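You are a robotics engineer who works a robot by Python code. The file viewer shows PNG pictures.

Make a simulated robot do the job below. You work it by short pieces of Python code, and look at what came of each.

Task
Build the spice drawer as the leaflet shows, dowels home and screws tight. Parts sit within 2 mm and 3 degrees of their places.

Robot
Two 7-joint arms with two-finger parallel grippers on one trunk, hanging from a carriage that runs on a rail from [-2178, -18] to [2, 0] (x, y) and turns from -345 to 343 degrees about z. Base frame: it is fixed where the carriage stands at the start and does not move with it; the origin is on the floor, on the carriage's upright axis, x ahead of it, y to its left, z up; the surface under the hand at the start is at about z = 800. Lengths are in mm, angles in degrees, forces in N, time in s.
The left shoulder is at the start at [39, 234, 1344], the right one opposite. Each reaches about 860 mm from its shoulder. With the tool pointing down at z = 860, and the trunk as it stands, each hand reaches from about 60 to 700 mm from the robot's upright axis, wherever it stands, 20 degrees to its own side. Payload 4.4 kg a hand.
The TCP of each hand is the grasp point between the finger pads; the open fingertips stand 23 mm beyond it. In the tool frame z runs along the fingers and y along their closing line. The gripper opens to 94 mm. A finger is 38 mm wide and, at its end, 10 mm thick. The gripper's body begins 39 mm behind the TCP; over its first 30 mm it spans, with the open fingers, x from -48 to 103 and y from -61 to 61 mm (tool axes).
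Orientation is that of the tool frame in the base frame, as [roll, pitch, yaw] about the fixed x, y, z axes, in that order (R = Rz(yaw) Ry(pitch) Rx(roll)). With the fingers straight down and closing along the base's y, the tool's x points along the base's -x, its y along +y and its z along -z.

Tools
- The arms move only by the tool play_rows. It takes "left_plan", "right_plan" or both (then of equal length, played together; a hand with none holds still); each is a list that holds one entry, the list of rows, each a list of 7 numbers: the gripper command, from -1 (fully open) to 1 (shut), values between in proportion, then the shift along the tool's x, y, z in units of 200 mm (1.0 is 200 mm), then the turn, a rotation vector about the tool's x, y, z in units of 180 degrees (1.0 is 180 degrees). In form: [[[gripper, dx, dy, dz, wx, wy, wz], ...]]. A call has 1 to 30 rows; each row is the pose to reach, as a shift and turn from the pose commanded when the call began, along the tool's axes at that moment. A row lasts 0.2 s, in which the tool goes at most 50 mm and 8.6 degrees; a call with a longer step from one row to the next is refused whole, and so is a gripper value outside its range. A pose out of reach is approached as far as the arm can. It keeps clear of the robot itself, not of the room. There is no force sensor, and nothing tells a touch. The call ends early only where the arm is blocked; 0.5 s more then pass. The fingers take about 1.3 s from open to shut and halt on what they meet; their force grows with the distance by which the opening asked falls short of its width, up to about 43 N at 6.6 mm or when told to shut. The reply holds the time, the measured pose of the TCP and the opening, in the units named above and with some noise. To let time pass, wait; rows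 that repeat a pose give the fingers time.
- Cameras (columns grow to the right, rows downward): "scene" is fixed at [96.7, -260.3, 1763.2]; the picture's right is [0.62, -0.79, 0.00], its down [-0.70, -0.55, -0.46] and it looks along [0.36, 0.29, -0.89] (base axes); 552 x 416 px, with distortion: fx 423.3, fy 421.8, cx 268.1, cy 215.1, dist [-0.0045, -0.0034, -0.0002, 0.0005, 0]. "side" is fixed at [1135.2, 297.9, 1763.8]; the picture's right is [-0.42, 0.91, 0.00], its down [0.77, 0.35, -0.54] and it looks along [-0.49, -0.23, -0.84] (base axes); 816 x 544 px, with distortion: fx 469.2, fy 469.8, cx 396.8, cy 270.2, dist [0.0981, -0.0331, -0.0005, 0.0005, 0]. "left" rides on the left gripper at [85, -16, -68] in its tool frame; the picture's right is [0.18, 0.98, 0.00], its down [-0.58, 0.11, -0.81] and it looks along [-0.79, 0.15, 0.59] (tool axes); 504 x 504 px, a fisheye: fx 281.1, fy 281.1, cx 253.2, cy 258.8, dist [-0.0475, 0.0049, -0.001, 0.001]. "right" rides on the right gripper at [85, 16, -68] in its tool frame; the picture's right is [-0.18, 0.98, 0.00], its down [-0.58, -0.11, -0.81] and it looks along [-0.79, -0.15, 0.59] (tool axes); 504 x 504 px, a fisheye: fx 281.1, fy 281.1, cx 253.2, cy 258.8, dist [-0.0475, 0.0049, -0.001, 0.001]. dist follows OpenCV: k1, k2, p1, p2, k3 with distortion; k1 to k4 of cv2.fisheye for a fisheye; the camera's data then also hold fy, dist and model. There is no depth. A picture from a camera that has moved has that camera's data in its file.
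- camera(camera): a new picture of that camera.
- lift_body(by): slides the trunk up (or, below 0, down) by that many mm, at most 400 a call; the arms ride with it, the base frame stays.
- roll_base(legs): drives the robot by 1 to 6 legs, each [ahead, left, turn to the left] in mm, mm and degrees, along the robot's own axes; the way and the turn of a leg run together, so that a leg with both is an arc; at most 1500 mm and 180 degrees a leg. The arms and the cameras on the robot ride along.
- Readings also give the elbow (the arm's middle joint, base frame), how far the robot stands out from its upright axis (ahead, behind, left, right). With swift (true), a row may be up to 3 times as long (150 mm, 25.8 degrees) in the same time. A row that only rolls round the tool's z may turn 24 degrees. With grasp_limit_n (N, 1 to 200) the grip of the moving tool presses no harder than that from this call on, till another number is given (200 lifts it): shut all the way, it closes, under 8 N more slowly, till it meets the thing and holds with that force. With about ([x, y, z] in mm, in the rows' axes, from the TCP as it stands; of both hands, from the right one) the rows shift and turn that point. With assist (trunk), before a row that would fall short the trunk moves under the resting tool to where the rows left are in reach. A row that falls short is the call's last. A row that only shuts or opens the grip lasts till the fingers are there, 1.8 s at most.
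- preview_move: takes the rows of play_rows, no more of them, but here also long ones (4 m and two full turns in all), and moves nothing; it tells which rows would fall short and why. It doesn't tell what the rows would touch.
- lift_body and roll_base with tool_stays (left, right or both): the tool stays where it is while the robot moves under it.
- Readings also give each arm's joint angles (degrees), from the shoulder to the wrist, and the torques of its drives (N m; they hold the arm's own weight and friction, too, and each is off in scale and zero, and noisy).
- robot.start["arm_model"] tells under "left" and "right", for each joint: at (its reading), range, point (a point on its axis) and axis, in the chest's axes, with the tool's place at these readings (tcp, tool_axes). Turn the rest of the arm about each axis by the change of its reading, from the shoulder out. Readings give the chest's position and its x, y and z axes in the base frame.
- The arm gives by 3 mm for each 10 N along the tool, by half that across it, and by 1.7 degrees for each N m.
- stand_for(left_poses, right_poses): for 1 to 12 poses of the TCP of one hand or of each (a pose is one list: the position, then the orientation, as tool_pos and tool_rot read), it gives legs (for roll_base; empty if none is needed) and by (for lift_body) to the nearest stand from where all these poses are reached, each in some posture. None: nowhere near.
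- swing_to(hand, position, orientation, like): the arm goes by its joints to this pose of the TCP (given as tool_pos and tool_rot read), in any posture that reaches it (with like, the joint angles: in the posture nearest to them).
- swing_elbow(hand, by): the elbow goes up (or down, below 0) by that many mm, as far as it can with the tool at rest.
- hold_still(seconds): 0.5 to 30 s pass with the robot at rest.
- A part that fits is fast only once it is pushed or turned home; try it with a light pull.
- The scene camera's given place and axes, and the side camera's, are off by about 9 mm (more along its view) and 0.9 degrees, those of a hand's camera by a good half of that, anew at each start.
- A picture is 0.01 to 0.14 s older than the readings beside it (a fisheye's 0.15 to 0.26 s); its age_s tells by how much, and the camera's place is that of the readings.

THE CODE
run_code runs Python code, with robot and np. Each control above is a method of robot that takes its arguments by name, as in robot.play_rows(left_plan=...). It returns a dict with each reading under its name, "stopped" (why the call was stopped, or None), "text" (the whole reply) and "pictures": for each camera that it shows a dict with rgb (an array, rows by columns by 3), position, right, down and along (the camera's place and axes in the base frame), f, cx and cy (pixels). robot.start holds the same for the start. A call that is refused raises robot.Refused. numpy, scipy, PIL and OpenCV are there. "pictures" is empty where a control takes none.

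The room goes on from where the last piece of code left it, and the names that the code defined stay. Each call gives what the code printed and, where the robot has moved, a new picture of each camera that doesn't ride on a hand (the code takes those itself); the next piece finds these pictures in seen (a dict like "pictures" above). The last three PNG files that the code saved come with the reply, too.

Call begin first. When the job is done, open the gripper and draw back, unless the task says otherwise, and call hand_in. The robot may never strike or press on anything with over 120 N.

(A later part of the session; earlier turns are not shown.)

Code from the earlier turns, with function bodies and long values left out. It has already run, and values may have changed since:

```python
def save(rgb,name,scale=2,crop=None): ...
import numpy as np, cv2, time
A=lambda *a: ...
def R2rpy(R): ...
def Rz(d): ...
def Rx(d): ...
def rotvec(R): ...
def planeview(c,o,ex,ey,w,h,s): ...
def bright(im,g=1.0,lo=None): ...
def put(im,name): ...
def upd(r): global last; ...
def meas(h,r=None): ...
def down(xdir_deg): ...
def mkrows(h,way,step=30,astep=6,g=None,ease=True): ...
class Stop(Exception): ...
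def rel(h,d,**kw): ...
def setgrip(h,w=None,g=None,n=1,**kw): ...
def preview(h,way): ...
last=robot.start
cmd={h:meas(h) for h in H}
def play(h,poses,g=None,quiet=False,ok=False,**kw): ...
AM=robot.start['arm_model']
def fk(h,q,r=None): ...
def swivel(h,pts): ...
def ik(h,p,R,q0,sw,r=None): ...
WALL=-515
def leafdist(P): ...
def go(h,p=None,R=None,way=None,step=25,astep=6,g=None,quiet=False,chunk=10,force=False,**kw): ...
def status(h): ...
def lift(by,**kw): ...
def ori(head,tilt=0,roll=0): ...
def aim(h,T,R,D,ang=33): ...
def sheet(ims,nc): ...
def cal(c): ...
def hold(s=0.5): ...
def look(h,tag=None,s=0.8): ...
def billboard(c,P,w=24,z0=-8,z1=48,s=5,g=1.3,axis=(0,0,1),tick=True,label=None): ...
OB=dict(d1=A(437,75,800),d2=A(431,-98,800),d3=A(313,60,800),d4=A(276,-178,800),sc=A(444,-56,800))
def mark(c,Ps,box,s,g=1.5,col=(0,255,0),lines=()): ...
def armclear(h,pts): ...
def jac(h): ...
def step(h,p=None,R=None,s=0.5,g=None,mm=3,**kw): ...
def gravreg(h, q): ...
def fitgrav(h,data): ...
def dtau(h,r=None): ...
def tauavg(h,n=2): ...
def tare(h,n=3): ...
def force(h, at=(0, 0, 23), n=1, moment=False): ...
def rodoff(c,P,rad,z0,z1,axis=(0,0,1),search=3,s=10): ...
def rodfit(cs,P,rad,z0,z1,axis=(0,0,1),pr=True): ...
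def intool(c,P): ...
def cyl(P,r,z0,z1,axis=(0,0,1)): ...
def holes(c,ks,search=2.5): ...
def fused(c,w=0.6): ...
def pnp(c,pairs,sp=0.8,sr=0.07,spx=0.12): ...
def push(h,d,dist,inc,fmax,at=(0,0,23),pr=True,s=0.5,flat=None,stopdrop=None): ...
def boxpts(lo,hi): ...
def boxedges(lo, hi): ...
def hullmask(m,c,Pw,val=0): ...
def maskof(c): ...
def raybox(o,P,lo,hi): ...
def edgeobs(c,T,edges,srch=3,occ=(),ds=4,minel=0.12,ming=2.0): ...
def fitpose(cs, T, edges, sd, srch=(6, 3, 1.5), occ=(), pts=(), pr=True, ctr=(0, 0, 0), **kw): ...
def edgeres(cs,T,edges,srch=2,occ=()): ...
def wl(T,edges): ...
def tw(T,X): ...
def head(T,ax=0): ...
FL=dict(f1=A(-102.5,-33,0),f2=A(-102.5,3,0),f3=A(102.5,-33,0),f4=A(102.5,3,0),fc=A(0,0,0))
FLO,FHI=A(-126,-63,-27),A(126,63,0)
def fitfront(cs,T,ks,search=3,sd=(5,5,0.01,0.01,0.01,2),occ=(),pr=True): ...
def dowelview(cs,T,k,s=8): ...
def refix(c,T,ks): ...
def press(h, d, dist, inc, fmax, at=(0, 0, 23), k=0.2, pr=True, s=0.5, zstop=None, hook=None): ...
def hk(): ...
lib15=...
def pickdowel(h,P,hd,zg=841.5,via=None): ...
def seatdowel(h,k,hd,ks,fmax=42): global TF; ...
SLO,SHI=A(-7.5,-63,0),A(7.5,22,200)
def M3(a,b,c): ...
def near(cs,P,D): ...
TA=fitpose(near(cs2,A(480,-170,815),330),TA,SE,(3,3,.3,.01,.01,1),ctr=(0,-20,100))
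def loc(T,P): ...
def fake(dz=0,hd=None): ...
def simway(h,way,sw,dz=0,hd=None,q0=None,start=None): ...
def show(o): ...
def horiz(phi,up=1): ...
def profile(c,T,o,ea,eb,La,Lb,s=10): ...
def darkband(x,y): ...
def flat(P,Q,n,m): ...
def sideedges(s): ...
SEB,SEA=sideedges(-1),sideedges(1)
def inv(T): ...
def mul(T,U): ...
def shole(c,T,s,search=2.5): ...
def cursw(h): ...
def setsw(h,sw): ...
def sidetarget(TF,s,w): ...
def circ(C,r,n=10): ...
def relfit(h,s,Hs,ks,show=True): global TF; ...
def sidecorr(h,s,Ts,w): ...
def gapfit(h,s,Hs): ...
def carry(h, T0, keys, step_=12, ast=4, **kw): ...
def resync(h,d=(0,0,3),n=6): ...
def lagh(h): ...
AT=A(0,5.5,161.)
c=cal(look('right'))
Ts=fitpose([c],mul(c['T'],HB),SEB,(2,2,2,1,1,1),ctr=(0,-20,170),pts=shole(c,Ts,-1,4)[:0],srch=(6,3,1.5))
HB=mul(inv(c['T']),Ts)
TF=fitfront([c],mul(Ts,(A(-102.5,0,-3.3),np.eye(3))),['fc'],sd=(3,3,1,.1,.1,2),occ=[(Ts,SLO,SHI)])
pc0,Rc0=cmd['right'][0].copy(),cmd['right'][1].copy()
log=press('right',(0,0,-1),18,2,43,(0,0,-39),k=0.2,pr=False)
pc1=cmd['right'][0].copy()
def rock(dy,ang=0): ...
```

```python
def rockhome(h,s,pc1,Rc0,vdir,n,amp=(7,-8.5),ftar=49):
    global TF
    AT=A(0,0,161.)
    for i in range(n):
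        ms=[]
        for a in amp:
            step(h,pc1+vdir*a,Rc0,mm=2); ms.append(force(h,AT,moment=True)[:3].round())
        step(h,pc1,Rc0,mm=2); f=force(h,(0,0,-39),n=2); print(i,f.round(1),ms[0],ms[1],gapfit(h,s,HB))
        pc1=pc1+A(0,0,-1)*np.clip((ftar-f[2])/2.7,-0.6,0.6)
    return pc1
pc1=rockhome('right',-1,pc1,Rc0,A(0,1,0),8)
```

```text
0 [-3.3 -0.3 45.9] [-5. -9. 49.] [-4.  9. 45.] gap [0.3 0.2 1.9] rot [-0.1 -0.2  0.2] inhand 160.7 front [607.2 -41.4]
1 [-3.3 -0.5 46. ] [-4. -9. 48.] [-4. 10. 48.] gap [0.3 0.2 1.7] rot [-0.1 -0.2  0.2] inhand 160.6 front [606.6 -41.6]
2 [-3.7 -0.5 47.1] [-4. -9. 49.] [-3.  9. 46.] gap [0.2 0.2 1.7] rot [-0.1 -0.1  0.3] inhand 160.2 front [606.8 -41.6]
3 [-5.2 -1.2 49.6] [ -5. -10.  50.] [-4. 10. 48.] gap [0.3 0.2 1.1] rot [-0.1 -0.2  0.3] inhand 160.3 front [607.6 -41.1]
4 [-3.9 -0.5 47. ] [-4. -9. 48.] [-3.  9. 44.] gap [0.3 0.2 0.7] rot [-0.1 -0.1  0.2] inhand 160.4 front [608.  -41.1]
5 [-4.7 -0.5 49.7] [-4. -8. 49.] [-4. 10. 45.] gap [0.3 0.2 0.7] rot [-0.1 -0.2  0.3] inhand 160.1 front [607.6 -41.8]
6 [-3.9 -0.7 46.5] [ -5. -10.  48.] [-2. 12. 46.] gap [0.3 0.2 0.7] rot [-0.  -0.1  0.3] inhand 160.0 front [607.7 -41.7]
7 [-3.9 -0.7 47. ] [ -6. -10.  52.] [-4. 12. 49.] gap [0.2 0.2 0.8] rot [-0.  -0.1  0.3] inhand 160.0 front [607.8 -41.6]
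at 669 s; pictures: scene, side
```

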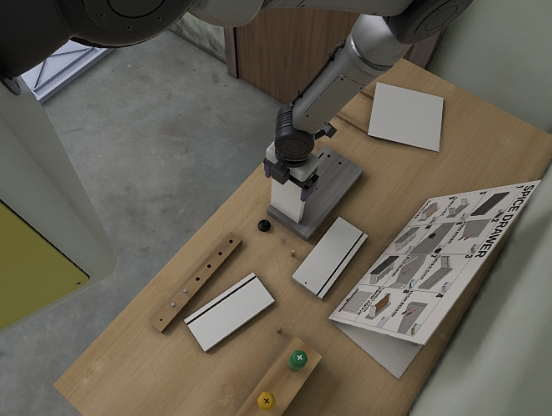

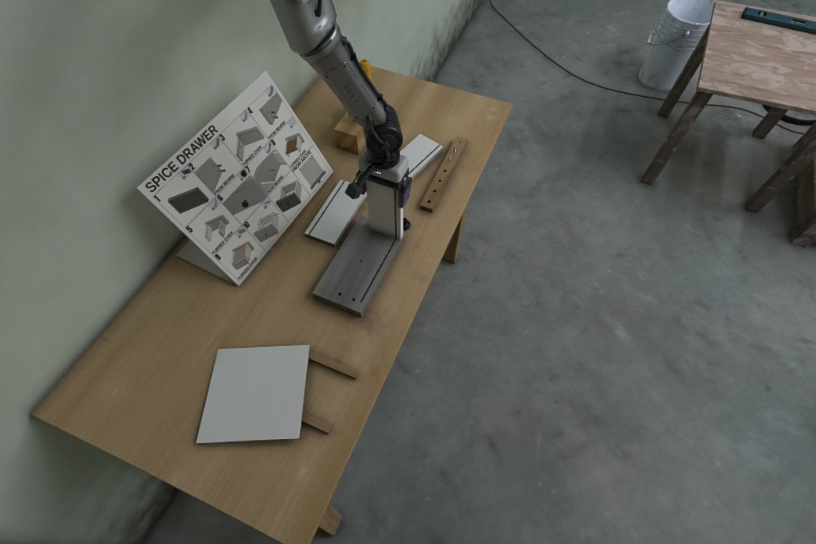

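```python
def unload(h,up=1.0):
    pm=meas(h)[0]; step(h,pm+A(0,0,up),mm=2); print('unloaded',force(h,(0,0,-39)).round(1),pm)
unload('right'); setgrip('right',94,quiet=True); rel('right',(0,0,80),step=10,quiet=True)
go('right',(640,-20,1075),down(0),quiet=True)
print(preview('right',mkrows('right',[(A(620,-10,1000),down(0))])))
lift(-110)
go('right',(620,-15,900),down(0)); c=fused(look('right'))
Ts=sidetarget(TF,-1,0); TF=fitfront([c],(A(*TF[0][:2],827.2),Rz(head(TF))),['fc'],sd=(3,3,.5,.05,.05,2),occ=[(Ts,SLO,SHI)])
Ts=fitpose([c],sidetarget(TF,-1,0),SEB,(1,1,1,.5,.5,.5),ctr=(0,-20,0)); r=mul(inv(sidetarget(TF,-1,0)),Ts); print(r[0],rotvec(r[1]))
save(bright(c['rgb'],1.5),'a.png',2.5,(60,40,440,340))
```

```text
unloaded [ 0.1 -0.1 -2.3] [504.9 -20.3 989.2]
every row is in reach
L [ -45.7  474.  1164.7] err [-0.2  0.7  0.3] rerr [0. 0. 0.] open 94.0 q [ 39  42 -56 114  55 -99  58] sw 63 elb [-355  381 1292]
R [640.3 -20.3 964.1] err [ 0.3 -0.3 -0.9] rerr [-0.   0.2  0.2] open 94.2 q [  16   81  -83   84   82  -23 -103] sw 147 elb [ 585 -136 1426]
R [622.1 -14.8 898.8] err [ 2.1  0.2 -1.2] rerr [-0.   0.2  0.2] open 94.2 q [  14   71  -83   74   80  -21 -102] sw 147 elb [ 570 -117 1363]
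holes 1 fit d [ 1.28  0.15  0.84 -0.02 -0.03 -0.06] n 183 med px 0.18
fit d [-0.13 -0.35  1.25 -0.29  0.08 -0.66] n 67 med px 0.21
[0.36 0.35 1.35] [ 0.29 -0.08 -0.66]
at 681 s; pictures: scene, side, a.png
```

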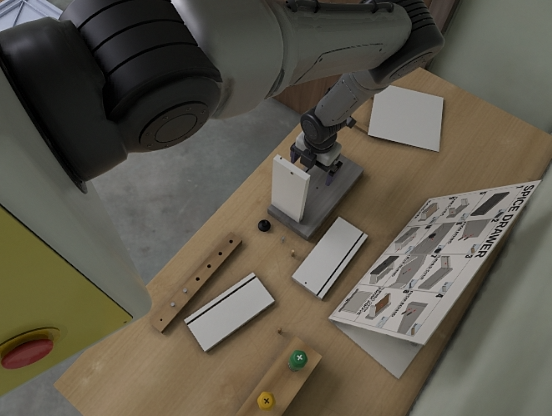

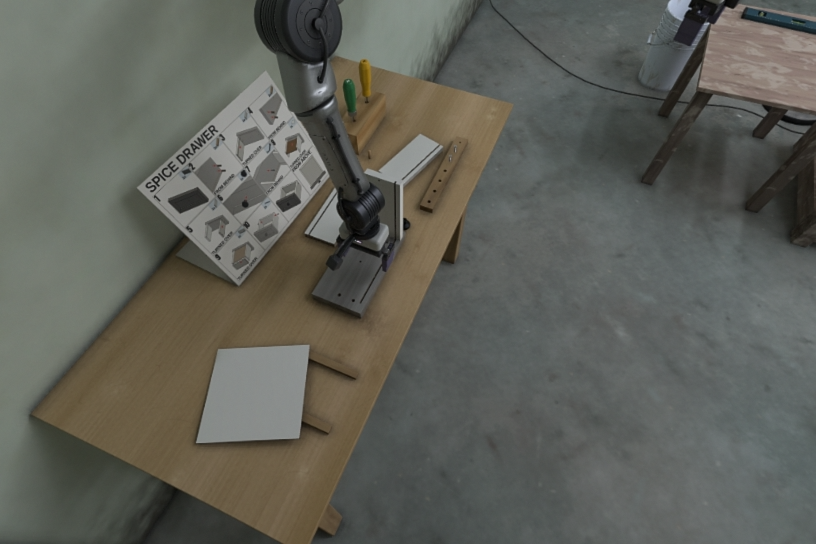

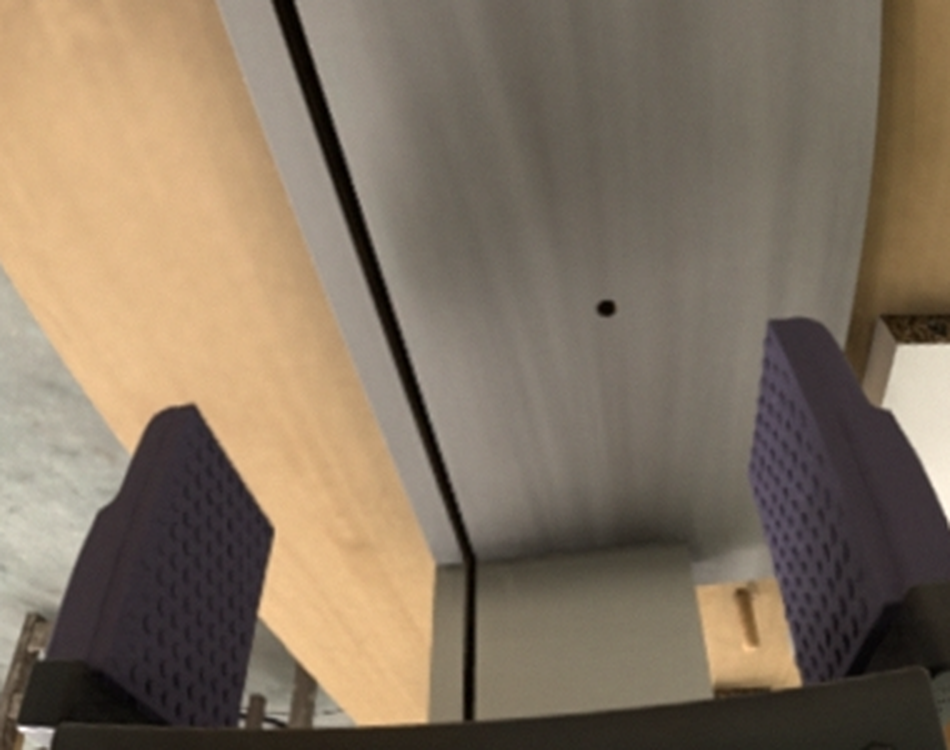

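```python
lib16 = r'''
def surf(lo,hi,d=12):
    ax=[np.linspace(lo[i],hi[i],max(2,int(np.ceil((hi[i]-lo[i])/d))+1)) for i in range(3)]
    P=np.stack(np.meshgrid(*ax,indexing='ij'),-1).reshape(-1,3); m=((P==A(lo))|(P==A(hi))).any(1); return P[m]
def handpts(h,w):
    s=1 if h=='right' else -1; w=w/2
    body=np.vstack([surf((-48,-61,-115),(38,61,-39)),surf((62,-6,-95),(105,38,-48))*A(1,s,1),surf((30,0,-135),(90,30,-85))*A(1,s,1)])
    f=np.vstack([surf((-19,w,6),(19,w+10,23),8),surf((-19,w,-18),(19,w+14,6),8),surf((-21,w,-39),(26,w+17,-18),8)])
    return body,np.vstack([f,f*A(1,-1,1)])
OBS={}   # name: (T,lo,hi)
HELD={'left':None,'right':None}  # points in the tool frame
I3=np.eye(3); T0_=(np.zeros(3),I3)
def bdist(P,ob):
    T,lo,hi=ob; Q=(P-T[0])@T[1]; d=np.maximum(A(lo)-Q,Q-A(hi)); return np.linalg.norm(np.maximum(d,0),axis=1)+np.minimum(d.max(1),0)
def armspheres(pts):
    s=np.linspace(0,1,8)[:,None]
    return np.vstack([pts[1]+(pts[3]-pts[1])*s,pts[3]+(pts[5]-pts[3])*s]),np.r_[np.linspace(90,70,4),np.linspace(70,85,4),85,70,58,50,48,48,52,62]
def clearall(h,p,R,pts,skip=(),w=None):
    S,rad=armspheres(pts); b,f=handpts(h,last[h+'_opening'] if w is None else w); B=p+b@R.T; Fg=p+f@R.T
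    Hd=None if HELD[h] is None else p+HELD[h]@R.T; out={}
    for k,ob in OBS.items():
        out['arm-'+k]=(bdist(S,ob)-rad).min()-6; out['body-'+k]=bdist(B,ob).min()
        if k not in skip:
            out['fing-'+k]=bdist(Fg,ob).min()+2
            if Hd is not None: out['held-'+k]=bdist(Hd,ob).min()+2
    out['arm-wall']=(S[:,1]-rad-WALL).min()-8; out['arm-leaf']=(leafdist(S)-rad).min()-8
    out['hand-leaf']=leafdist(np.vstack([B,Fg]+([] if Hd is None else [Hd]))).min()-6
    return out
def check(h,poses,dsw=0,skip=(),q0=None,sw=None,r=None,w=None):
    q=A(last[h+'_joint angles'] if q0 is None else q0)
    if sw is None: sw=swivel(h,fk(h,q,r)[2])
    worst={}; rg=A(AM[h]['range']); lim=np.full(7,999.); res=0
    for k in list(range(0,len(poses)-1,2))+[len(poses)-1]:
        p,R=poses[k]; q,pts,e=ik(h,p,R,q,sw+dsw,r); res=max(res,e); lim=np.minimum(lim,np.minimum(q-rg[:,0],rg[:,1]-q))
        for a,b in clearall(h,p,R,pts,skip,w).items(): worst[a]=min(worst.get(a,999),b)
    return [(a,round(float(b))) for a,b in sorted(worst.items(),key=lambda t:t[1])[:3]],round(float(res)),lim.round().astype(int),q.round().astype(int)
def plan(h,way,sw=None,dz=0,hd=None,start=None,q0=None,skip=(),w=None):
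    keep=cmd[h]
    if start: cmd[h]=start
    ps=mkrows(h,way,15,4); cmd[h]=keep
    o=check(h,ps,0,skip,q0,sw,fake(dz,hd),w); print(o[0],'res',o[1],'lim',o[2],'q',o[3]); return o
def go(h,p=None,R=None,way=None,step=25,astep=6,g=None,quiet=False,chunk=8,skip=(),margin=4,**kw):
    poses=mkrows(h,way or [(p,R)],step,astep)
    pv=preview(h,poses if len(poses)<=30 else [poses[int(round(i))] for i in np.linspace(0,len(poses)-1,30)])
    if 'every row is in reach' not in pv and kw.get('assist') is None: print('PREVIEW',pv); raise Stop('preview')
    while poses:
        ch,poses=poses[:chunk],poses[chunk:]
        far=np.linalg.norm(ch[-1][0]-cmd[h][0])/20+np.linalg.norm(rotvec(ch[-1][1].T@cmd[h][1]))/5
        for d in ((0,) if far<2 else (min(far,9),-min(far,9))):
            o=check(h,ch,d,skip)
            if o[0][0][1]<margin: print('CLEARANCE',d,o); status(h); raise Stop('clearance')
        play(h,ch,g,quiet=True,**kw)
    if not quiet: status(h)
def setsw(h,sw,skip=()):
    q=last[h+'_joint angles']; p,R,pts,ax=fk(h,q); s0=cursw(h)
    for s in np.linspace(s0,sw,6)[1:]:
        q,pp,e=ik(h,p,R,q,s); o={a:b for a,b in clearall(h,p,R,pp).items() if a.startswith('arm')}
        if min(o.values())<6: print(s,min(o,key=o.get),min(o.values())); raise Stop('elbow clearance')
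    upd(robot.swing_elbow(hand=h,by=float(pp[3][2]-pts[3][2]))); print('sw',round(s0),'->',round(cursw(h)))
def post(P,r,hh): return (T0_,A(P[0]-r,P[1]-r,800),A(P[0]+r,P[1]+r,800+hh))
'''
open('lib16.py','w').write(lib16); exec(lib16)
TF=(A(*TF[0][:2],827.2),Rz(head(TF)))
OBS.update(table=(T0_,(-130,-490,760),(1330,125,800)),block=(T0_,(70,-292,800),(262,-220,885)),green=post((217,-257.5),15,198),yellow=post((127,-255.5),15,198),
  rack=(T0_,(100,15,800),(383,56,819)),rscrews=(T0_,(155,28,800),(208,42,845)),knob=post(OB['knob'],16,27),kscrew=post(OB['sc'],5,33),d2=post(OB['d2'],5,31),d4=post(OB['d4'],8,31),
  sideA=(TA,SLO,SHI),back=((A(233,-70,800),Rz(-15)),(-96,-44,0),(96,44,15)),bottom=(T0_,(840,-235,800),(1110,80,823)))
def setasm(TF,parts):
    OBS['front']=(TF,FLO,FHI)
    if 'B' in parts: OBS['sideB']=(sidetarget(TF,-1,0),SLO,SHI)
    if 'A' in parts: OBS['sideA']=(sidetarget(TF,1,0),SLO,SHI)
setasm(TF,'B')
J=tw(TF,(102.5,-63,0)); R=ori(50,-25); p=aim('right',J,R,150,30); print(p)
way=[(A(640,60,920),down(20)),(p+A(20,30,20),R),(p,R)]
plan('right',way)
```

```text
[516.15  34.86 887.1 ]
[('body-sideB', -7), ('arm-sideB', 13), ('fing-sideB', 23)] res 0 lim [86 76 24 69 57 75 18] q [  42   59 -116   75  101  -39 -152]
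at 681 s; pictures: none, as the robot has not moved
```

```python
R=ori(55,-32); p=aim('right',J,R,165,20); print(p)
way=[(A(640,70,920),down(20)),(p+A(30,30,20),R),(p,R)]
o=plan('right',way)
if o[0][0][1]>12 and o[2].min()>8:
    go('right',way=way); c=fused(look('right'))
    im=planeview(c,tw(TF,(135,-63,25)),-TF[1][:,0],A(0,0,-1),60,55,12); put(np.hstack([bright(im,'auto'),cv2.resize(bright(c['rgb'][:330,60:420],1.4),(720,660))]),'a.png')
```

```text
[518.91  38.71 915.66]
[('body-sideB', -2), ('fing-sideB', 29), ('arm-sideB', 38)] res 0 lim [86 76 19 67 52 66 11] q [  50   59 -123   77  106  -47 -157]
at 681 s; pictures: none, as the robot has not moved
```

```python
R=ori(52,-30); p=J+A(np.cos(np.radians(55)),np.sin(np.radians(55)),0)*72+A(0,0,40); print(p,R[:,2])
way=[(A(640,70,920),down(20)),(p+A(30,20,20),R),(p,R)]
o=plan('right',way)
if o[0][0][1]>12 and o[2].min()>8:
    go('right',way=way); c=fused(look('right'))
    im=planeview(c,tw(TF,(135,-63,25)),-TF[1][:,0],A(0,0,-1),60,55,12); put(np.hstack([bright(im,'auto'),cv2.resize(bright(c['rgb'][:330,60:420],1.4),(720,660))]),'a.png')
```

```text
[547.67  80.52 867.2 ] [-0.31 -0.39 -0.87]
[('fing-front', 27), ('fing-table', 40), ('body-sideB', 45)] res 0 lim [86 72 25 49 41 62 -1] q [  44   49 -119   55  119  -49 -169]
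at 681 s; pictures: none, as the robot has not moved
```

```python
R=ori(33,-30)
way=[(A(640,70,920),down(15)),(p+A(30,20,20),R),(p,R)]
o=plan('right',way)
if o[0][0][1]>12 and o[2].min()>8:
    go('right',way=way); c=fused(look('right'))
    im=planeview(c,tw(TF,(135,-63,25)),-TF[1][:,0],A(0,0,-1),60,55,12); put(np.hstack([bright(im,'auto'),cv2.resize(bright(c['rgb'][:330,60:420],1.4),(720,660))]),'a.png')
```

```text
[('fing-front', 19), ('fing-sideB', 38), ('body-sideB', 39)] res 0 lim [86 73 29 47 30 62  5] q [  41   51 -115   53  130  -49 -164]
at 681 s; pictures: none, as the robot has not moved
```

```python
go('right',way=way); c=fused(look('right'))
im=planeview(c,tw(TF,(135,-63,25)),-TF[1][:,0],A(0,0,-1),60,55,12); put(np.hstack([bright(im,'auto'),cv2.resize(bright(c['rgb'][:330,60:420],1.4),(720,660))]),'a.png')
```

```text
R [549.5  79.6 865.7] err [ 1.8 -0.9 -1.5] rerr [0.2 0.  0. ] open 94.2 q [  24   52  -79   52  104  -59 -158] sw 122 elb [ 530  -29 1282]
at 685 s; pictures: scene, side, a.png
```

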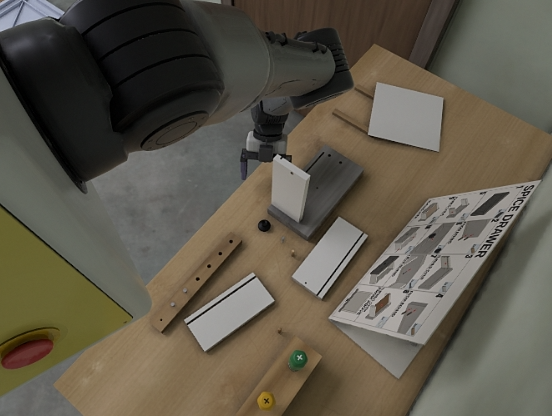

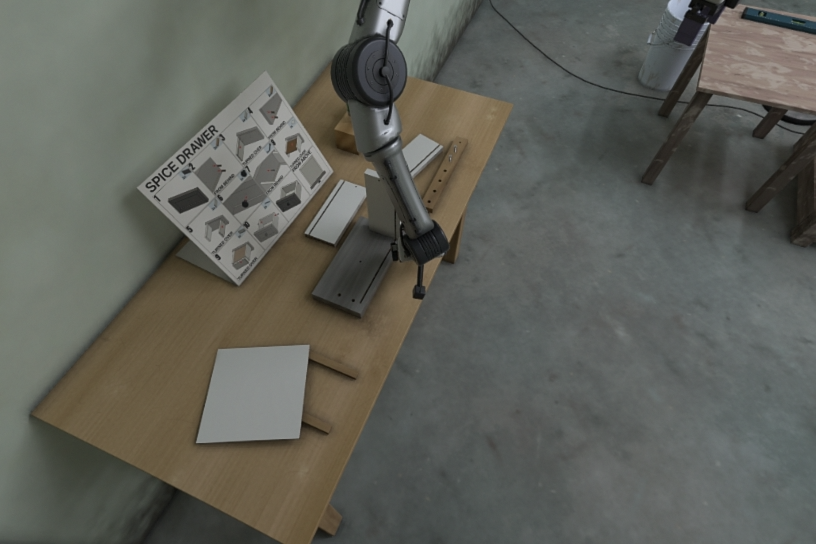

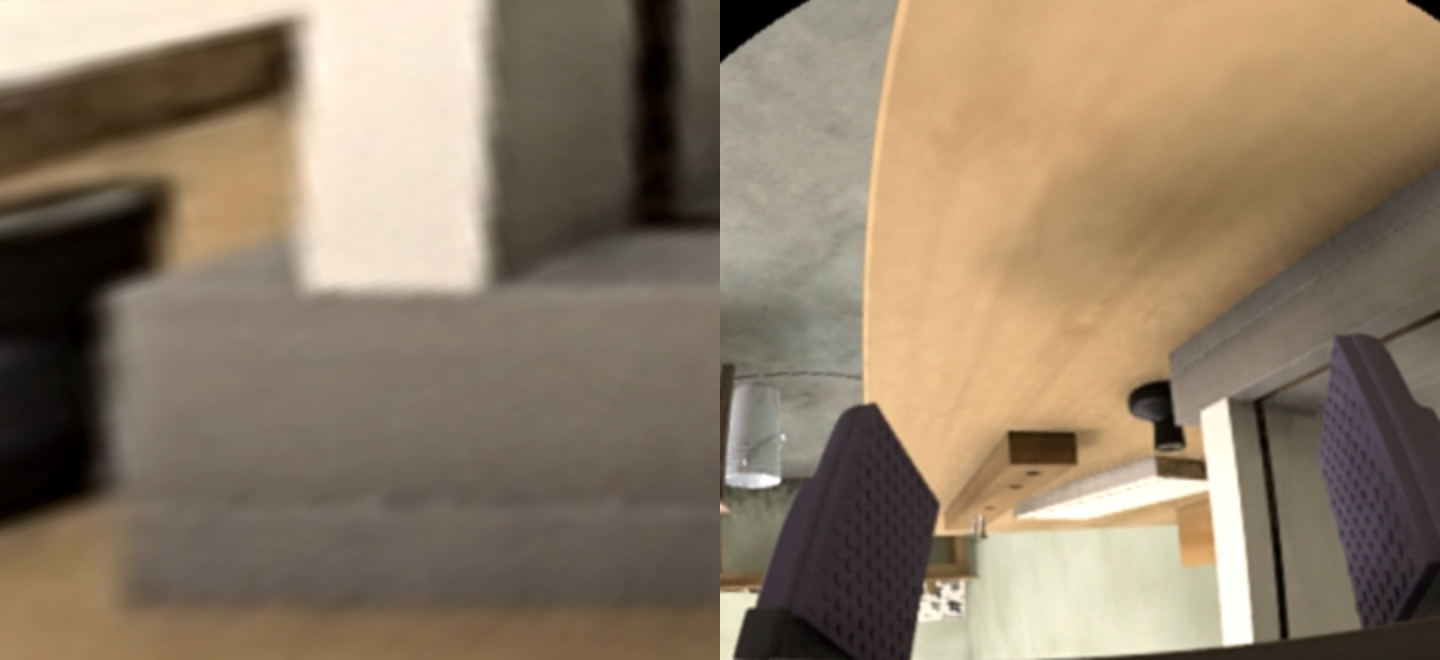

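```python
clow=c
a=billboard(c,OB['knob'],44,-8,36,12,1.6)[0]
b=bright(planeview(c,A(381.3,62,830),A(0,-1,0),A(0,0,-1),50,36,12),1.4)
put(sheet([a,b],2),'a.png')
go('right',way=[(p+A(30,20,20),R),(A(640,70,920),down(10)),(A(640,70,1090),down(0))])
```

```text
R [ 641.9   69.9 1087.9] err [ 1.9 -0.1 -2.1] rerr [ 0.2  0.4 -0.1] open 94.2 q [ 29  90 -77 100  80 -43 -96] sw 127 elb [ 593 -150 1492]
at 689 s; pictures: scene, side, a.png
```

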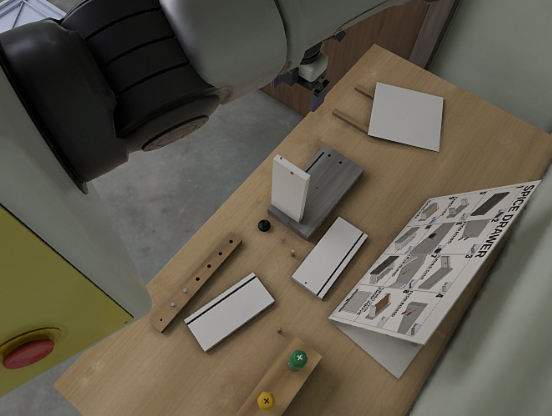

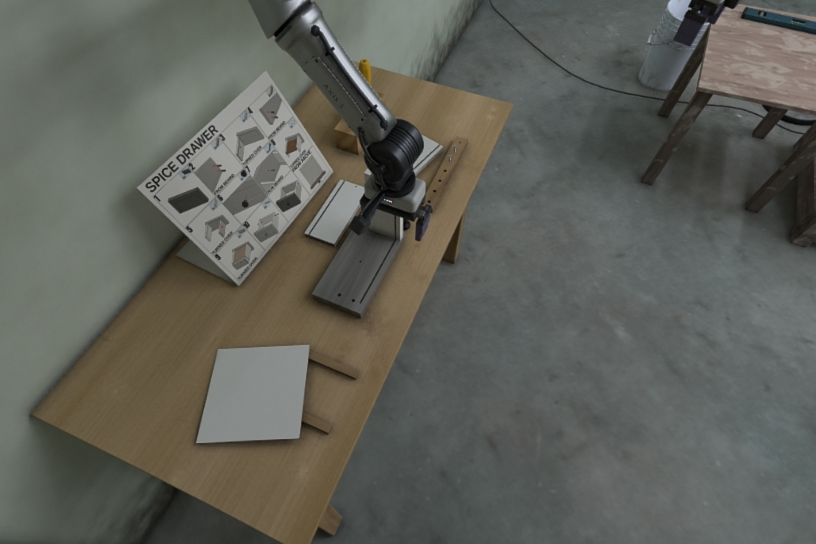

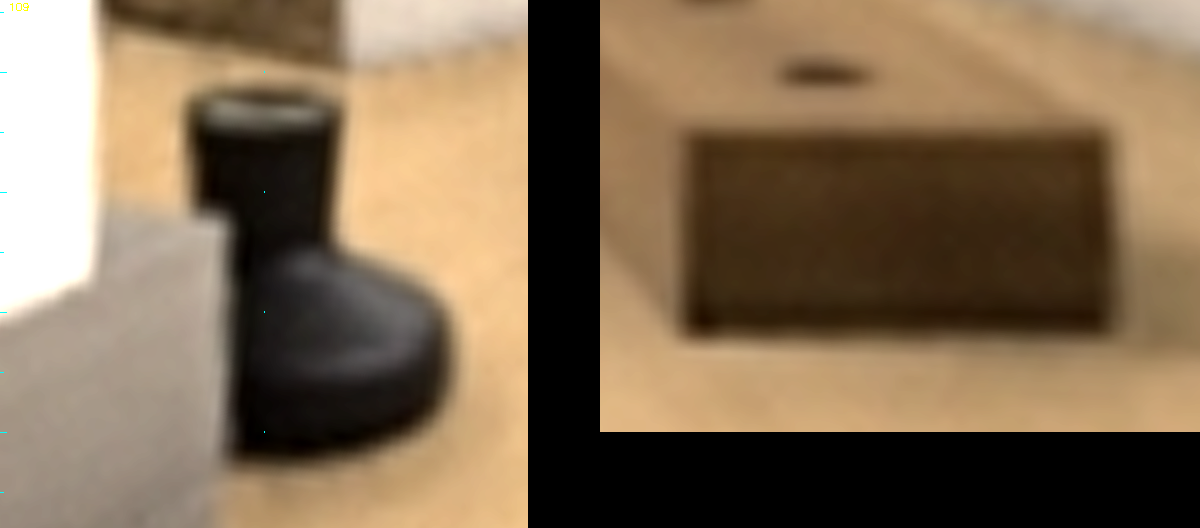

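```python
status('right'); print(last['chest position'])
for nm,hd in (('d2',180),('d2',200),('d4',90),('d4',135),('d4',20),('d4',45)):
  for sw in (60,90,125):
    P=OB[nm]; q0=[10,50,-50,80,40,-50,280-hd if hd>100 else -hd-60]
    print(nm,hd,sw,end=' '); plan('right',[(A(P[0],P[1],841),down(hd))],sw,start=(A(P[0],P[1],900),down(hd)),q0=q0,skip=(nm,),w=24)
```

```text
R [ 641.9   69.9 1087.9] err [ 1.9 -0.1 -2.1] rerr [ 0.2  0.4 -0.1] open 94.2 q [ 29  90 -77 100  80 -43 -96] sw 127 elb [ 593 -150 1492]
[-2.4, -0.0, 1511.6]
d2 180 60 [('arm-sideB', 8), ('fing-kscrew', 11), ('fing-sideA', 12)] res 0 lim [ 28  23 112  46 141  48 139] q [-34   1  34  88  22 -61  31]
d2 180 90 [('arm-sideB', 8), ('fing-kscrew', 11), ('fing-sideA', 12)] res 0 lim [ 19  42 132  46 135  58 115] q [-42  19  12  88  29 -51  55]
d2 180 125 [('arm-sideB', 8), ('fing-kscrew', 11), ('fing-sideA', 12)] res 0 lim [ 18  65 131  46 134  72  83] q [-41  42 -16  88  30 -38  87]
d2 200 60 [('fing-kscrew', 7), ('fing-sideA', 8), ('arm-sideB', 8)] res 0 lim [ 28  23 112  46 141  48 159] q [-34   1  34  88  22 -61  11]
d2 200 90 [('fing-kscrew', 7), ('fing-sideA', 8), ('arm-sideB', 8)] res 0 lim [ 19  42 132  46 135  58 135] q [-42  19  12  88  29 -51  35]
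d2 200 125 [('fing-kscrew', 7), ('fing-sideA', 8), ('arm-sideB', 8)] res 0 lim [ 18  65 131  46 134  72 103] q [-41  42 -16  88  30 -38  67]
d4 90 60 [('body-block', -5), ('arm-green', 10), ('body-green', 16)] res 0 lim [  46  -13   65   41  148   49 -119] q [ -18  -33   82   93   16  -59 -291]
d4 90 90 [('body-block', -5), ('arm-green', 10), ('body-green', 16)] res 0 lim [ 23  -4  97  41 143  57 -93] q [ -39  -25   50   93   20  -52 -265]
d4 90 125 [('body-block', -5), ('arm-green', 9), ('body-green', 16)] res 0 lim [  8  17 127  41 145  67 -58] q [ -53   -5   20   93   19  -43 -230]
d4 135 60 [('body-block', -5), ('arm-green', 10), ('fing-block', 13)] res 0 lim [ 46 -13  65  41 148  49 147] q [-18 -33  82  93  16 -59  24]
d4 135 90 [('body-block', -5), ('arm-green', 10), ('fing-block', 13)] res 0 lim [ 23  -4  97  41 143  57 120] q [-39 -25  50  93  20 -52  50]
d4 135 125 [('body-block', -5), ('arm-green', 9), ('fing-block', 13)] res 0 lim [  8  17 127  41 145  67  86] q [-53  -5  20  93  19 -43  85]
d4 20 60 [('body-block', -5), ('arm-green', 10), ('fing-block', 11)] res 0 lim [ 47 -13  65  41 148  49 -49] q [ -18  -33   82   93   16  -59 -221]
d4 20 90 [('body-block', -5), ('arm-green', 10), ('fing-block', 11)] res 0 lim [ 23  -4  97  41 143  57 -23] q [ -39  -25   50   93   20  -52 -195]
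d4 20 125 [('body-block', -5), ('arm-green', 9), ('fing-block', 11)] res 0 lim [  8  17 127  41 145  67  12] q [ -53   -5   20   93   19  -43 -160]
d4 45 60 [('body-block', -4), ('arm-green', 10), ('fing-table', 20)] res 0 lim [ 47 -13  65  41 148  49 -74] q [ -18  -33   82   93   16  -59 -246]
d4 45 90 [('body-block', -4), ('arm-green', 10), ('fing-table', 20)] res 0 lim [ 23  -4  97  41 143  57 -48] q [ -39  -25   50   93   20  -52 -220]
d4 45 125 [('body-block', -4), ('arm-green', 9), ('fing-table', 20)] res 0 lim [  8  17 127  41 145  67 -13] q [ -53   -5   20   93   19  -43 -185]
at 689 s; pictures: none, as the robot has not moved
```

```python
go('right',(620,30,1095),down(270),quiet=True); go('right',(560,-40,1095),down(180),quiet=True)
setsw('right',80)
go('right',(410,-105,1090),down(180)); resync('right',n=4)
src=lib15.replace("def pickdowel(h,P,hd,zg=841.5,via=None):","def pickdowel(h,P,hd,zg=841.5,via=None,skip=()):").replace("step=10,quiet=True); c=fused","step=10,quiet=True,skip=skip); c=fused").replace("go(h,p,step=6,quiet=True)","go(h,p,step=6,quiet=True,skip=skip)")
exec(src); open('lib15b.py','w').write(src)
tip=pickdowel('right',OB['d2'],180,841.5,via=[(A(415,-102,930),down(180))],skip=('d2',)); print(tip); status('right'); del OBS['d2']
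```

```text
sw 148 -> 109
R [ 412.6 -105.7 1089.4] err [ 2.6 -0.7 -0.6] rerr [-0.   0.2  0.2] open 94.2 q [  64  102 -148  135   11  -41  142] sw 168 elb [ 558 -227 1519]
resync [ 3.1  -1.27 -0.53 -0.07  0.24  0.15] [0.26 0.26 0.5 ]
top [433.13 -99.06 830.  ] 2.77 0.23 0.57 d [  2.05  -1.35 -33.86]
in tool [ 1.12  0.37 11.41] F [ 0.06 -0.4  -0.19]
open 6.1
[ 1.12  0.   41.41]
R [433.3 -98.4 911.5] err [-0.1  1.1  0. ] rerr [ 0.2 -0.1  0.2] open 6.1 q [ -6  71 -81 102   5 -30 153] sw 173 elb [ 558 -166 1371]
at 722 s; pictures: scene, side, a.png
```

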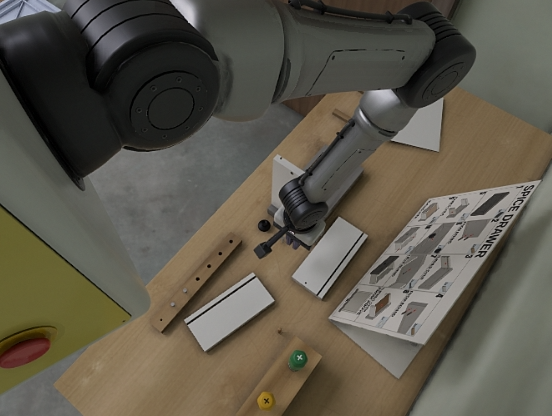

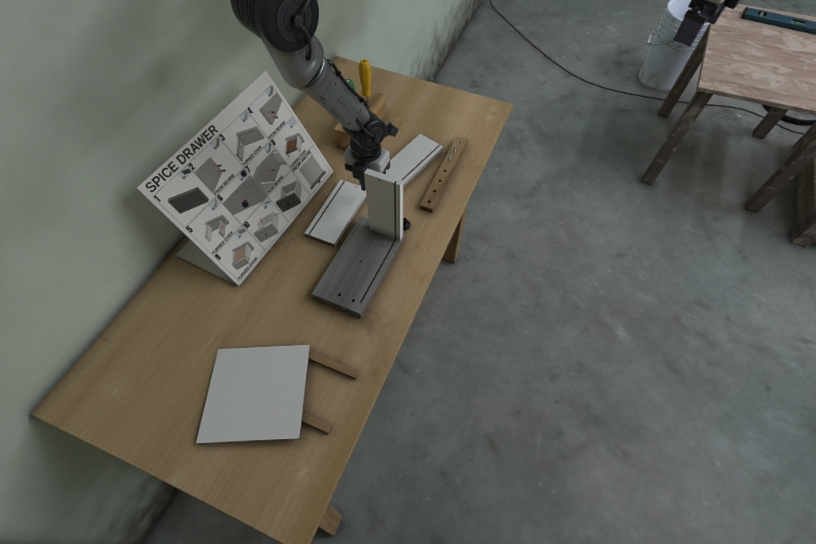

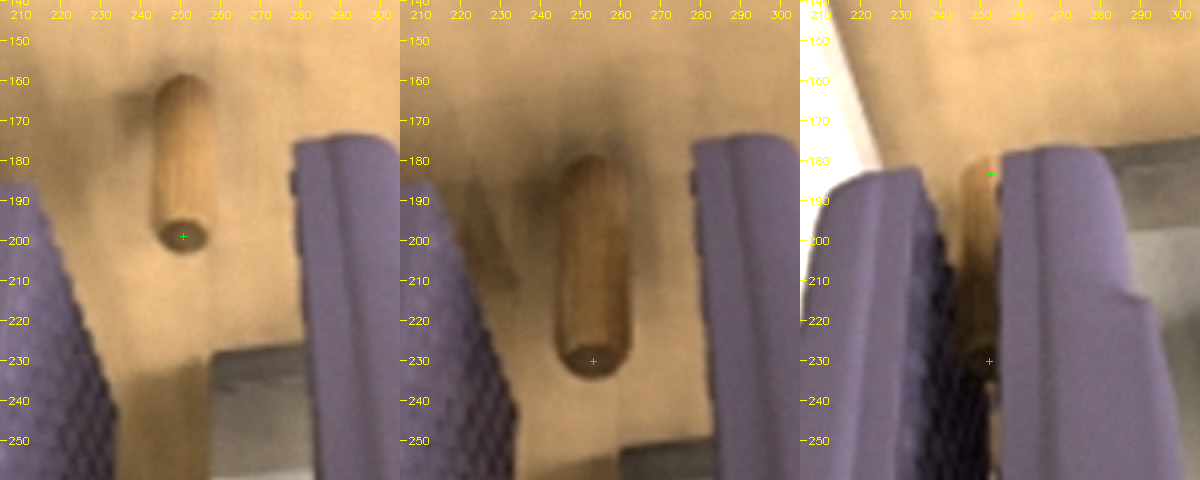

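```python
go('right',way=[(A(430,-120,1075),None),(A(690,-90,1075),down(180))],quiet=True)
lift(-85)
def overhole(h,k,tip,hd,ks):
    global TF
    P=tw(TF,FL[k]); go(h,P+A(0,0,tip[2]+50),down(hd),quiet=True)
    go(h,P+A(0,0,tip[2]+24),step=6,quiet=True); c=fused(look(h))
    TF=fitfront([c],(A(*TF[0][:2],827.2),Rz(head(TF))),ks,search=4,sd=(3,3,0.5,.01,.01,1),occ=[OBS['sideB']]); d=tw(TF,FL[k])-tw(c['T'],tip); print(TF[0],head(TF),d,c['T'][0]-cmd[h][0])
    put(mark(c,[tw(TF,FL[k])],(170,130,330,250),5,1.8,lines=cyl(tw(c['T'],tip),2.75,0,0)+cyl(tw(c['T'],tip),4,1.25,1.25)+cyl(tw(c['T'],tip),2.75,30,30)),'a.png')
    return d
d=overhole('right','f1',tip,180,['f1','f2']); status('right')
```

```text
L [ -44.9  474.3 1080.4] err [0.6 1.  1. ] rerr [ 0.1 -0.   0. ] open 94.0 q [ 38  41 -57 113  54 -99  58] sw 63 elb [-357  381 1209]
R [688.2 -89.3 989.9] err [-1.8  0.7 -0.1] rerr [ 0.2 -0.1  0.2] open 6.1 q [-62 110 -33  90  35  11 143] sw -173 elb [ 608  -54 1468]
PREVIEW right hand would fall short: row 2, 3, 4, 5 (row 2: joint 1, 7 at its end (1 is at the shoulder); short by 13.0 mm and 0.0 degrees; another posture of the arm reaches the last pose; with assist the robot looks for a place from which the rows are in reach)
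Traceback (most recent call last):
  File "code79", line 10, in <module>
    d=overhole('right','f1',tip,180,['f1','f2']); status('right')
  File "code79", line 5, in overhole
    P=tw(TF,FL[k]); go(h,P+A(0,0,tip[2]+50),down(hd),quiet=True)
                    ~~^^^^^^^^^^^^^^^^^^^^^^^^^^^^^^^^^^^^^^^^^^
Stop: preview
at 729 s; pictures: scene, side
```

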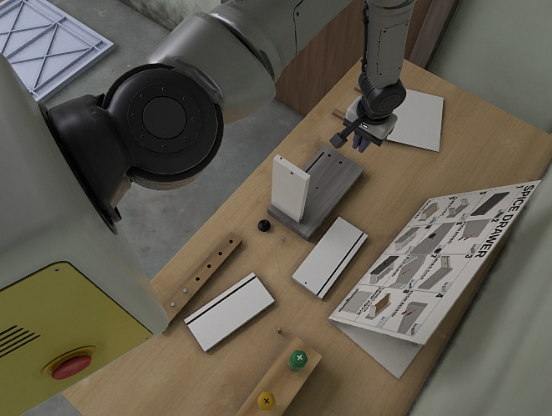

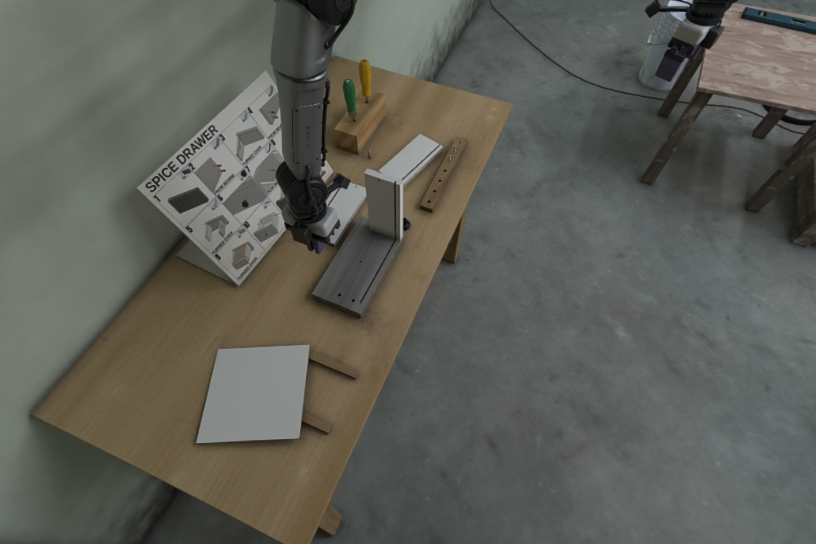

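```python
lift(170)
def jointpath(h,q1,n=12,skip=()):
    q0=A(last[h+'_joint angles']); worst={}; P=[]
    for s in np.linspace(0,1,n):
        p,R,pts,ax=fk(h,q0+(A(q1)-q0)*s); P.append(p)
        for a,b in clearall(h,p,R,pts,skip).items(): worst[a]=min(worst.get(a,999),b)
    print([(a,round(float(b))) for a,b in sorted(worst.items(),key=lambda t:t[1])[:3]],'box',A(P).min(0).round(),A(P).max(0).round())
    return min(worst.values())
def swing(h,p,R,q):
    r=upd(robot.swing_to(hand=h,position=[float(a) for a in p],orientation=[float(a) for a in R2rpy(R)],like=[float(a) for a in q])); cmd[h]=(A(p),R)
    msg=[l for l in r['text'].split('\n') if not l.startswith(('left','right','time:','trunk travel','robot x','stands out','chest '))]
    if msg or r['stopped']: print(msg,r['stopped'])
    hold(); status(h)
    if r['stopped']: cmd[h]=meas(h); raise Stop('swing')
p=A(700,-30,1160); q,pts,e=ik('right',p,down(180),[10,70,-30,90,75,-65,60],95); print(q,e); m=jointpath('right',q)
if m>40: swing('right',p,down(180),q)
```

```text
L [ -46.6  474.1 1249.7] err [-1.1  0.8  0.3] rerr [ 0.1 -0.   0. ] open 94.0 q [ 38  41 -56 114  54 -99  58] sw 63 elb [-356  381 1379]
R [ 688.   -90.  1159.8] err [-2.   0.  -0.2] rerr [ 0.2 -0.1  0.2] open 6.1 q [-61 111 -34  91  36  11 142] sw -173 elb [ 606  -55 1634]
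[-47.25  60.21  26.66  89.08  68.87 -66.61  55.43] 0.0015786791274541064
[('body-sideB', 141), ('arm-wall', 166), ('fing-sideB', 187)] box [ 688.  -90. 1124.] [ 717.   -9. 1160.]
Traceback (most recent call last):
  File "code80", line 16, in <module>
    if m>40: swing('right',p,down(180),q)
             ~~~~~^^^^^^^^^^^^^^^^^^^^^^^
  File "code80", line 10, in swing
    r=upd(robot.swing_to(hand=h,position=[float(a) for a in p],orientation=[float(a) for a in R2rpy(R)],like=[float(a) for a in q])); cmd[h]=(A(p),R)
          ~~~~~~~~~~~~~~^^^^^^^^^^^^^^^^^^^^^^^^^^^^^^^^^^^^^^^^^^^^^^^^^^^^^^^^^^^^^^^^^^^^^^^^^^^^^^^^^^^^^^^^^^^^^^^^^^^^^^^^^^^
Refused: it found no way there; nothing moved
at 732 s; pictures: scene, side
```

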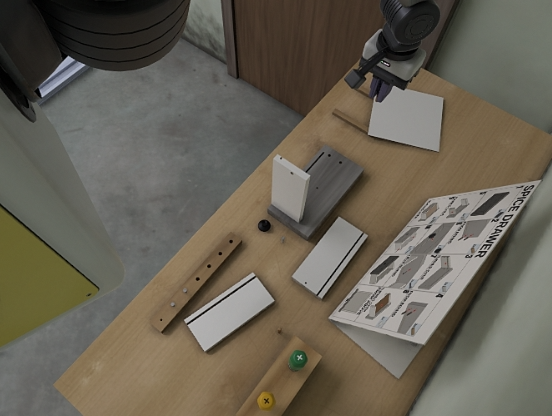

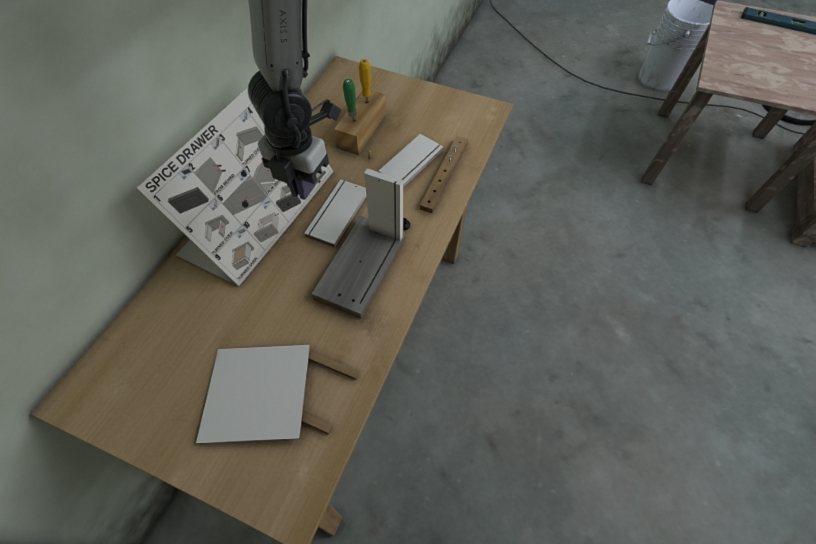

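```python
done=False
for p,hd,sw in ((A(660,150,1160),190,110),(A(660,150,1160),190,85),(A(700,60,1150),180,130),(A(560,300,1200),220,90)):
    q,pts,e=ik('right',p,down(hd),[20,65,-50,85,70,-65,60],sw); print(q.round(),round(e,2)); m=jointpath('right',q)
    if m>40 and e<1:
        try: swing('right',p,down(hd),q); done=True; break
        except robot.Refused as ex: print('refused',ex)
```

```text
[ 24.  78. -59.  89.  77. -56.  72.] 0.0
[('body-sideB', 163), ('fing-sideB', 192), ('arm-sideB', 250)] box [ 660.  -90. 1141.] [ 738.  150. 1164.]
refused it found no way there; nothing moved
[ -5.  64. -12.  89.  63. -73.  65.] 0.01
[('body-sideB', 153), ('fing-sideB', 192), ('arm-sideB', 238)] box [ 660.  -90. 1136.] [ 729.  150. 1160.]
refused it found no way there; nothing moved
[ 45.  86. -94.  85.  91. -41.  69.] 0.01
[('body-sideB', 180), ('fing-sideB', 192), ('arm-wall', 263)] box [ 688.  -94. 1144.] [ 755.   60. 1182.]
refused it found no way there; nothing moved
[ 44.  62. -67.  93.  69. -73.  60.] 0.0
[('body-sideB', 121), ('fing-sideB', 155), ('arm-sideB', 206)] box [ 560.  -90. 1109.] [ 717.  300. 1200.]
refused it found no way there; nothing moved
at 732 s; pictures: scene, side
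```

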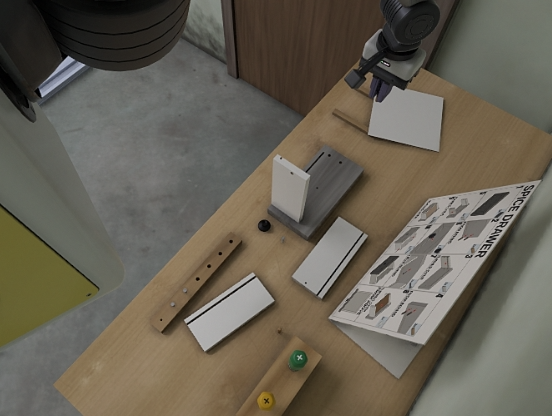

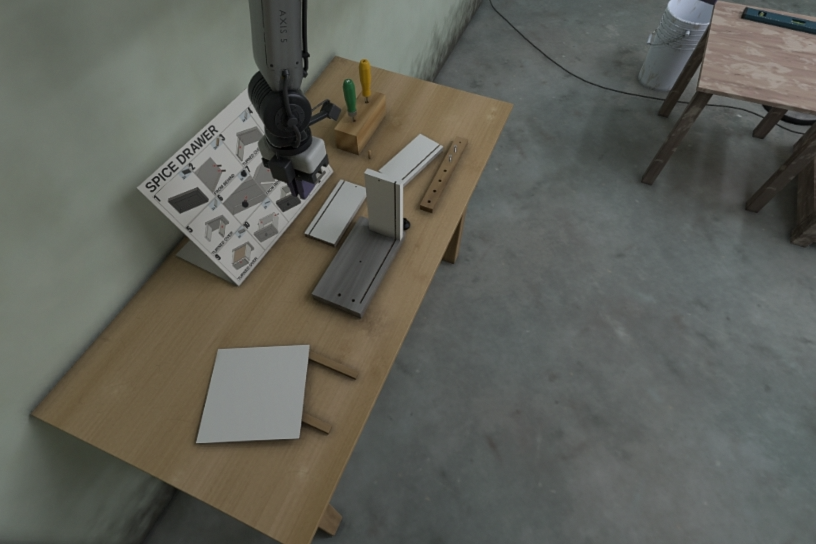

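```python
for x,y in ((640,-96),(580,-103),(520,-110)):
    go('right',(x,y,1160),down(180))
```

```text
R [ 639.2  -95.9 1160.7] err [-0.8  0.1  0.7] rerr [ 0.2 -0.1  0.2] open 6.1 q [-45 107 -44 101  36   1 136] sw -180 elb [ 602  -87 1648]
R [ 579.4 -100.5 1161.3] err [-0.6  2.5  1.3] rerr [ 0.4 -0.2  0.1] open 6.1 q [-19 102 -65 111  28 -11 138] sw 173 elb [ 594 -137 1649]
R [ 518.5 -108.8 1159.8] err [-1.5  1.2 -0.2] rerr [ 0.4 -0.1  0.1] open 6.1 q [ -6 100 -79 120  12 -20 151] sw 174 elb [ 587 -158 1638]
at 735 s; pictures: scene, side
```

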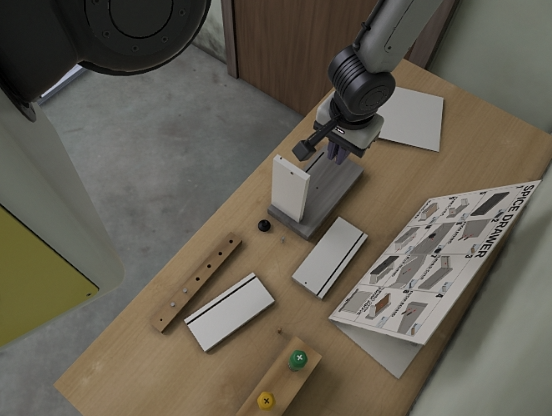

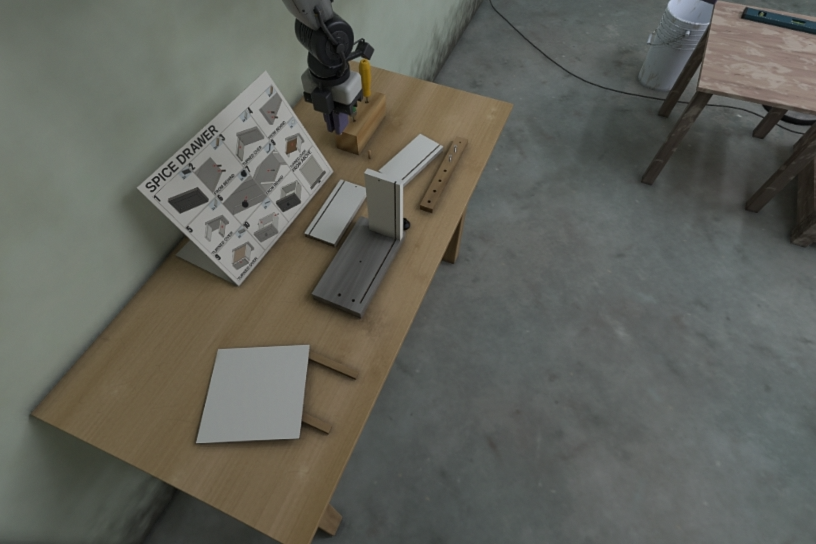

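```python
for p in ((520,-60,1120),(520,40,1120),(510,160,1130),(470,280,1150)):
    go('right',p,down(190))
```

```text
R [ 519.4  -59.8 1118.5] err [-0.6  0.2 -1.5] rerr [ 0.2  0.1 -0.2] open 6.1 q [-10  92 -67 115  31 -26 124] sw 160 elb [ 589 -158 1583]
R [ 518.5   40.9 1118.4] err [-1.5  0.9 -1.6] rerr [ 0.1  0.1 -0.3] open 6.1 q [ -2  84 -58 114  49 -42 106] sw 132 elb [ 588 -150 1539]
R [ 510.1  161.1 1130. ] err [0.1 1.1 0. ] rerr [ 0.1  0.1 -0.3] open 6.1 q [  9  70 -49 108  55 -62  98] sw 100 elb [ 571 -116 1458]
R [ 469.1  280.1 1150.6] err [-0.9  0.1  0.6] rerr [-0.   0.1 -0.3] open 6.1 q [ 24  54 -49 101  53 -79  98] sw 77 elb [ 544  -29 1392]
at 741 s; pictures: scene, side
```

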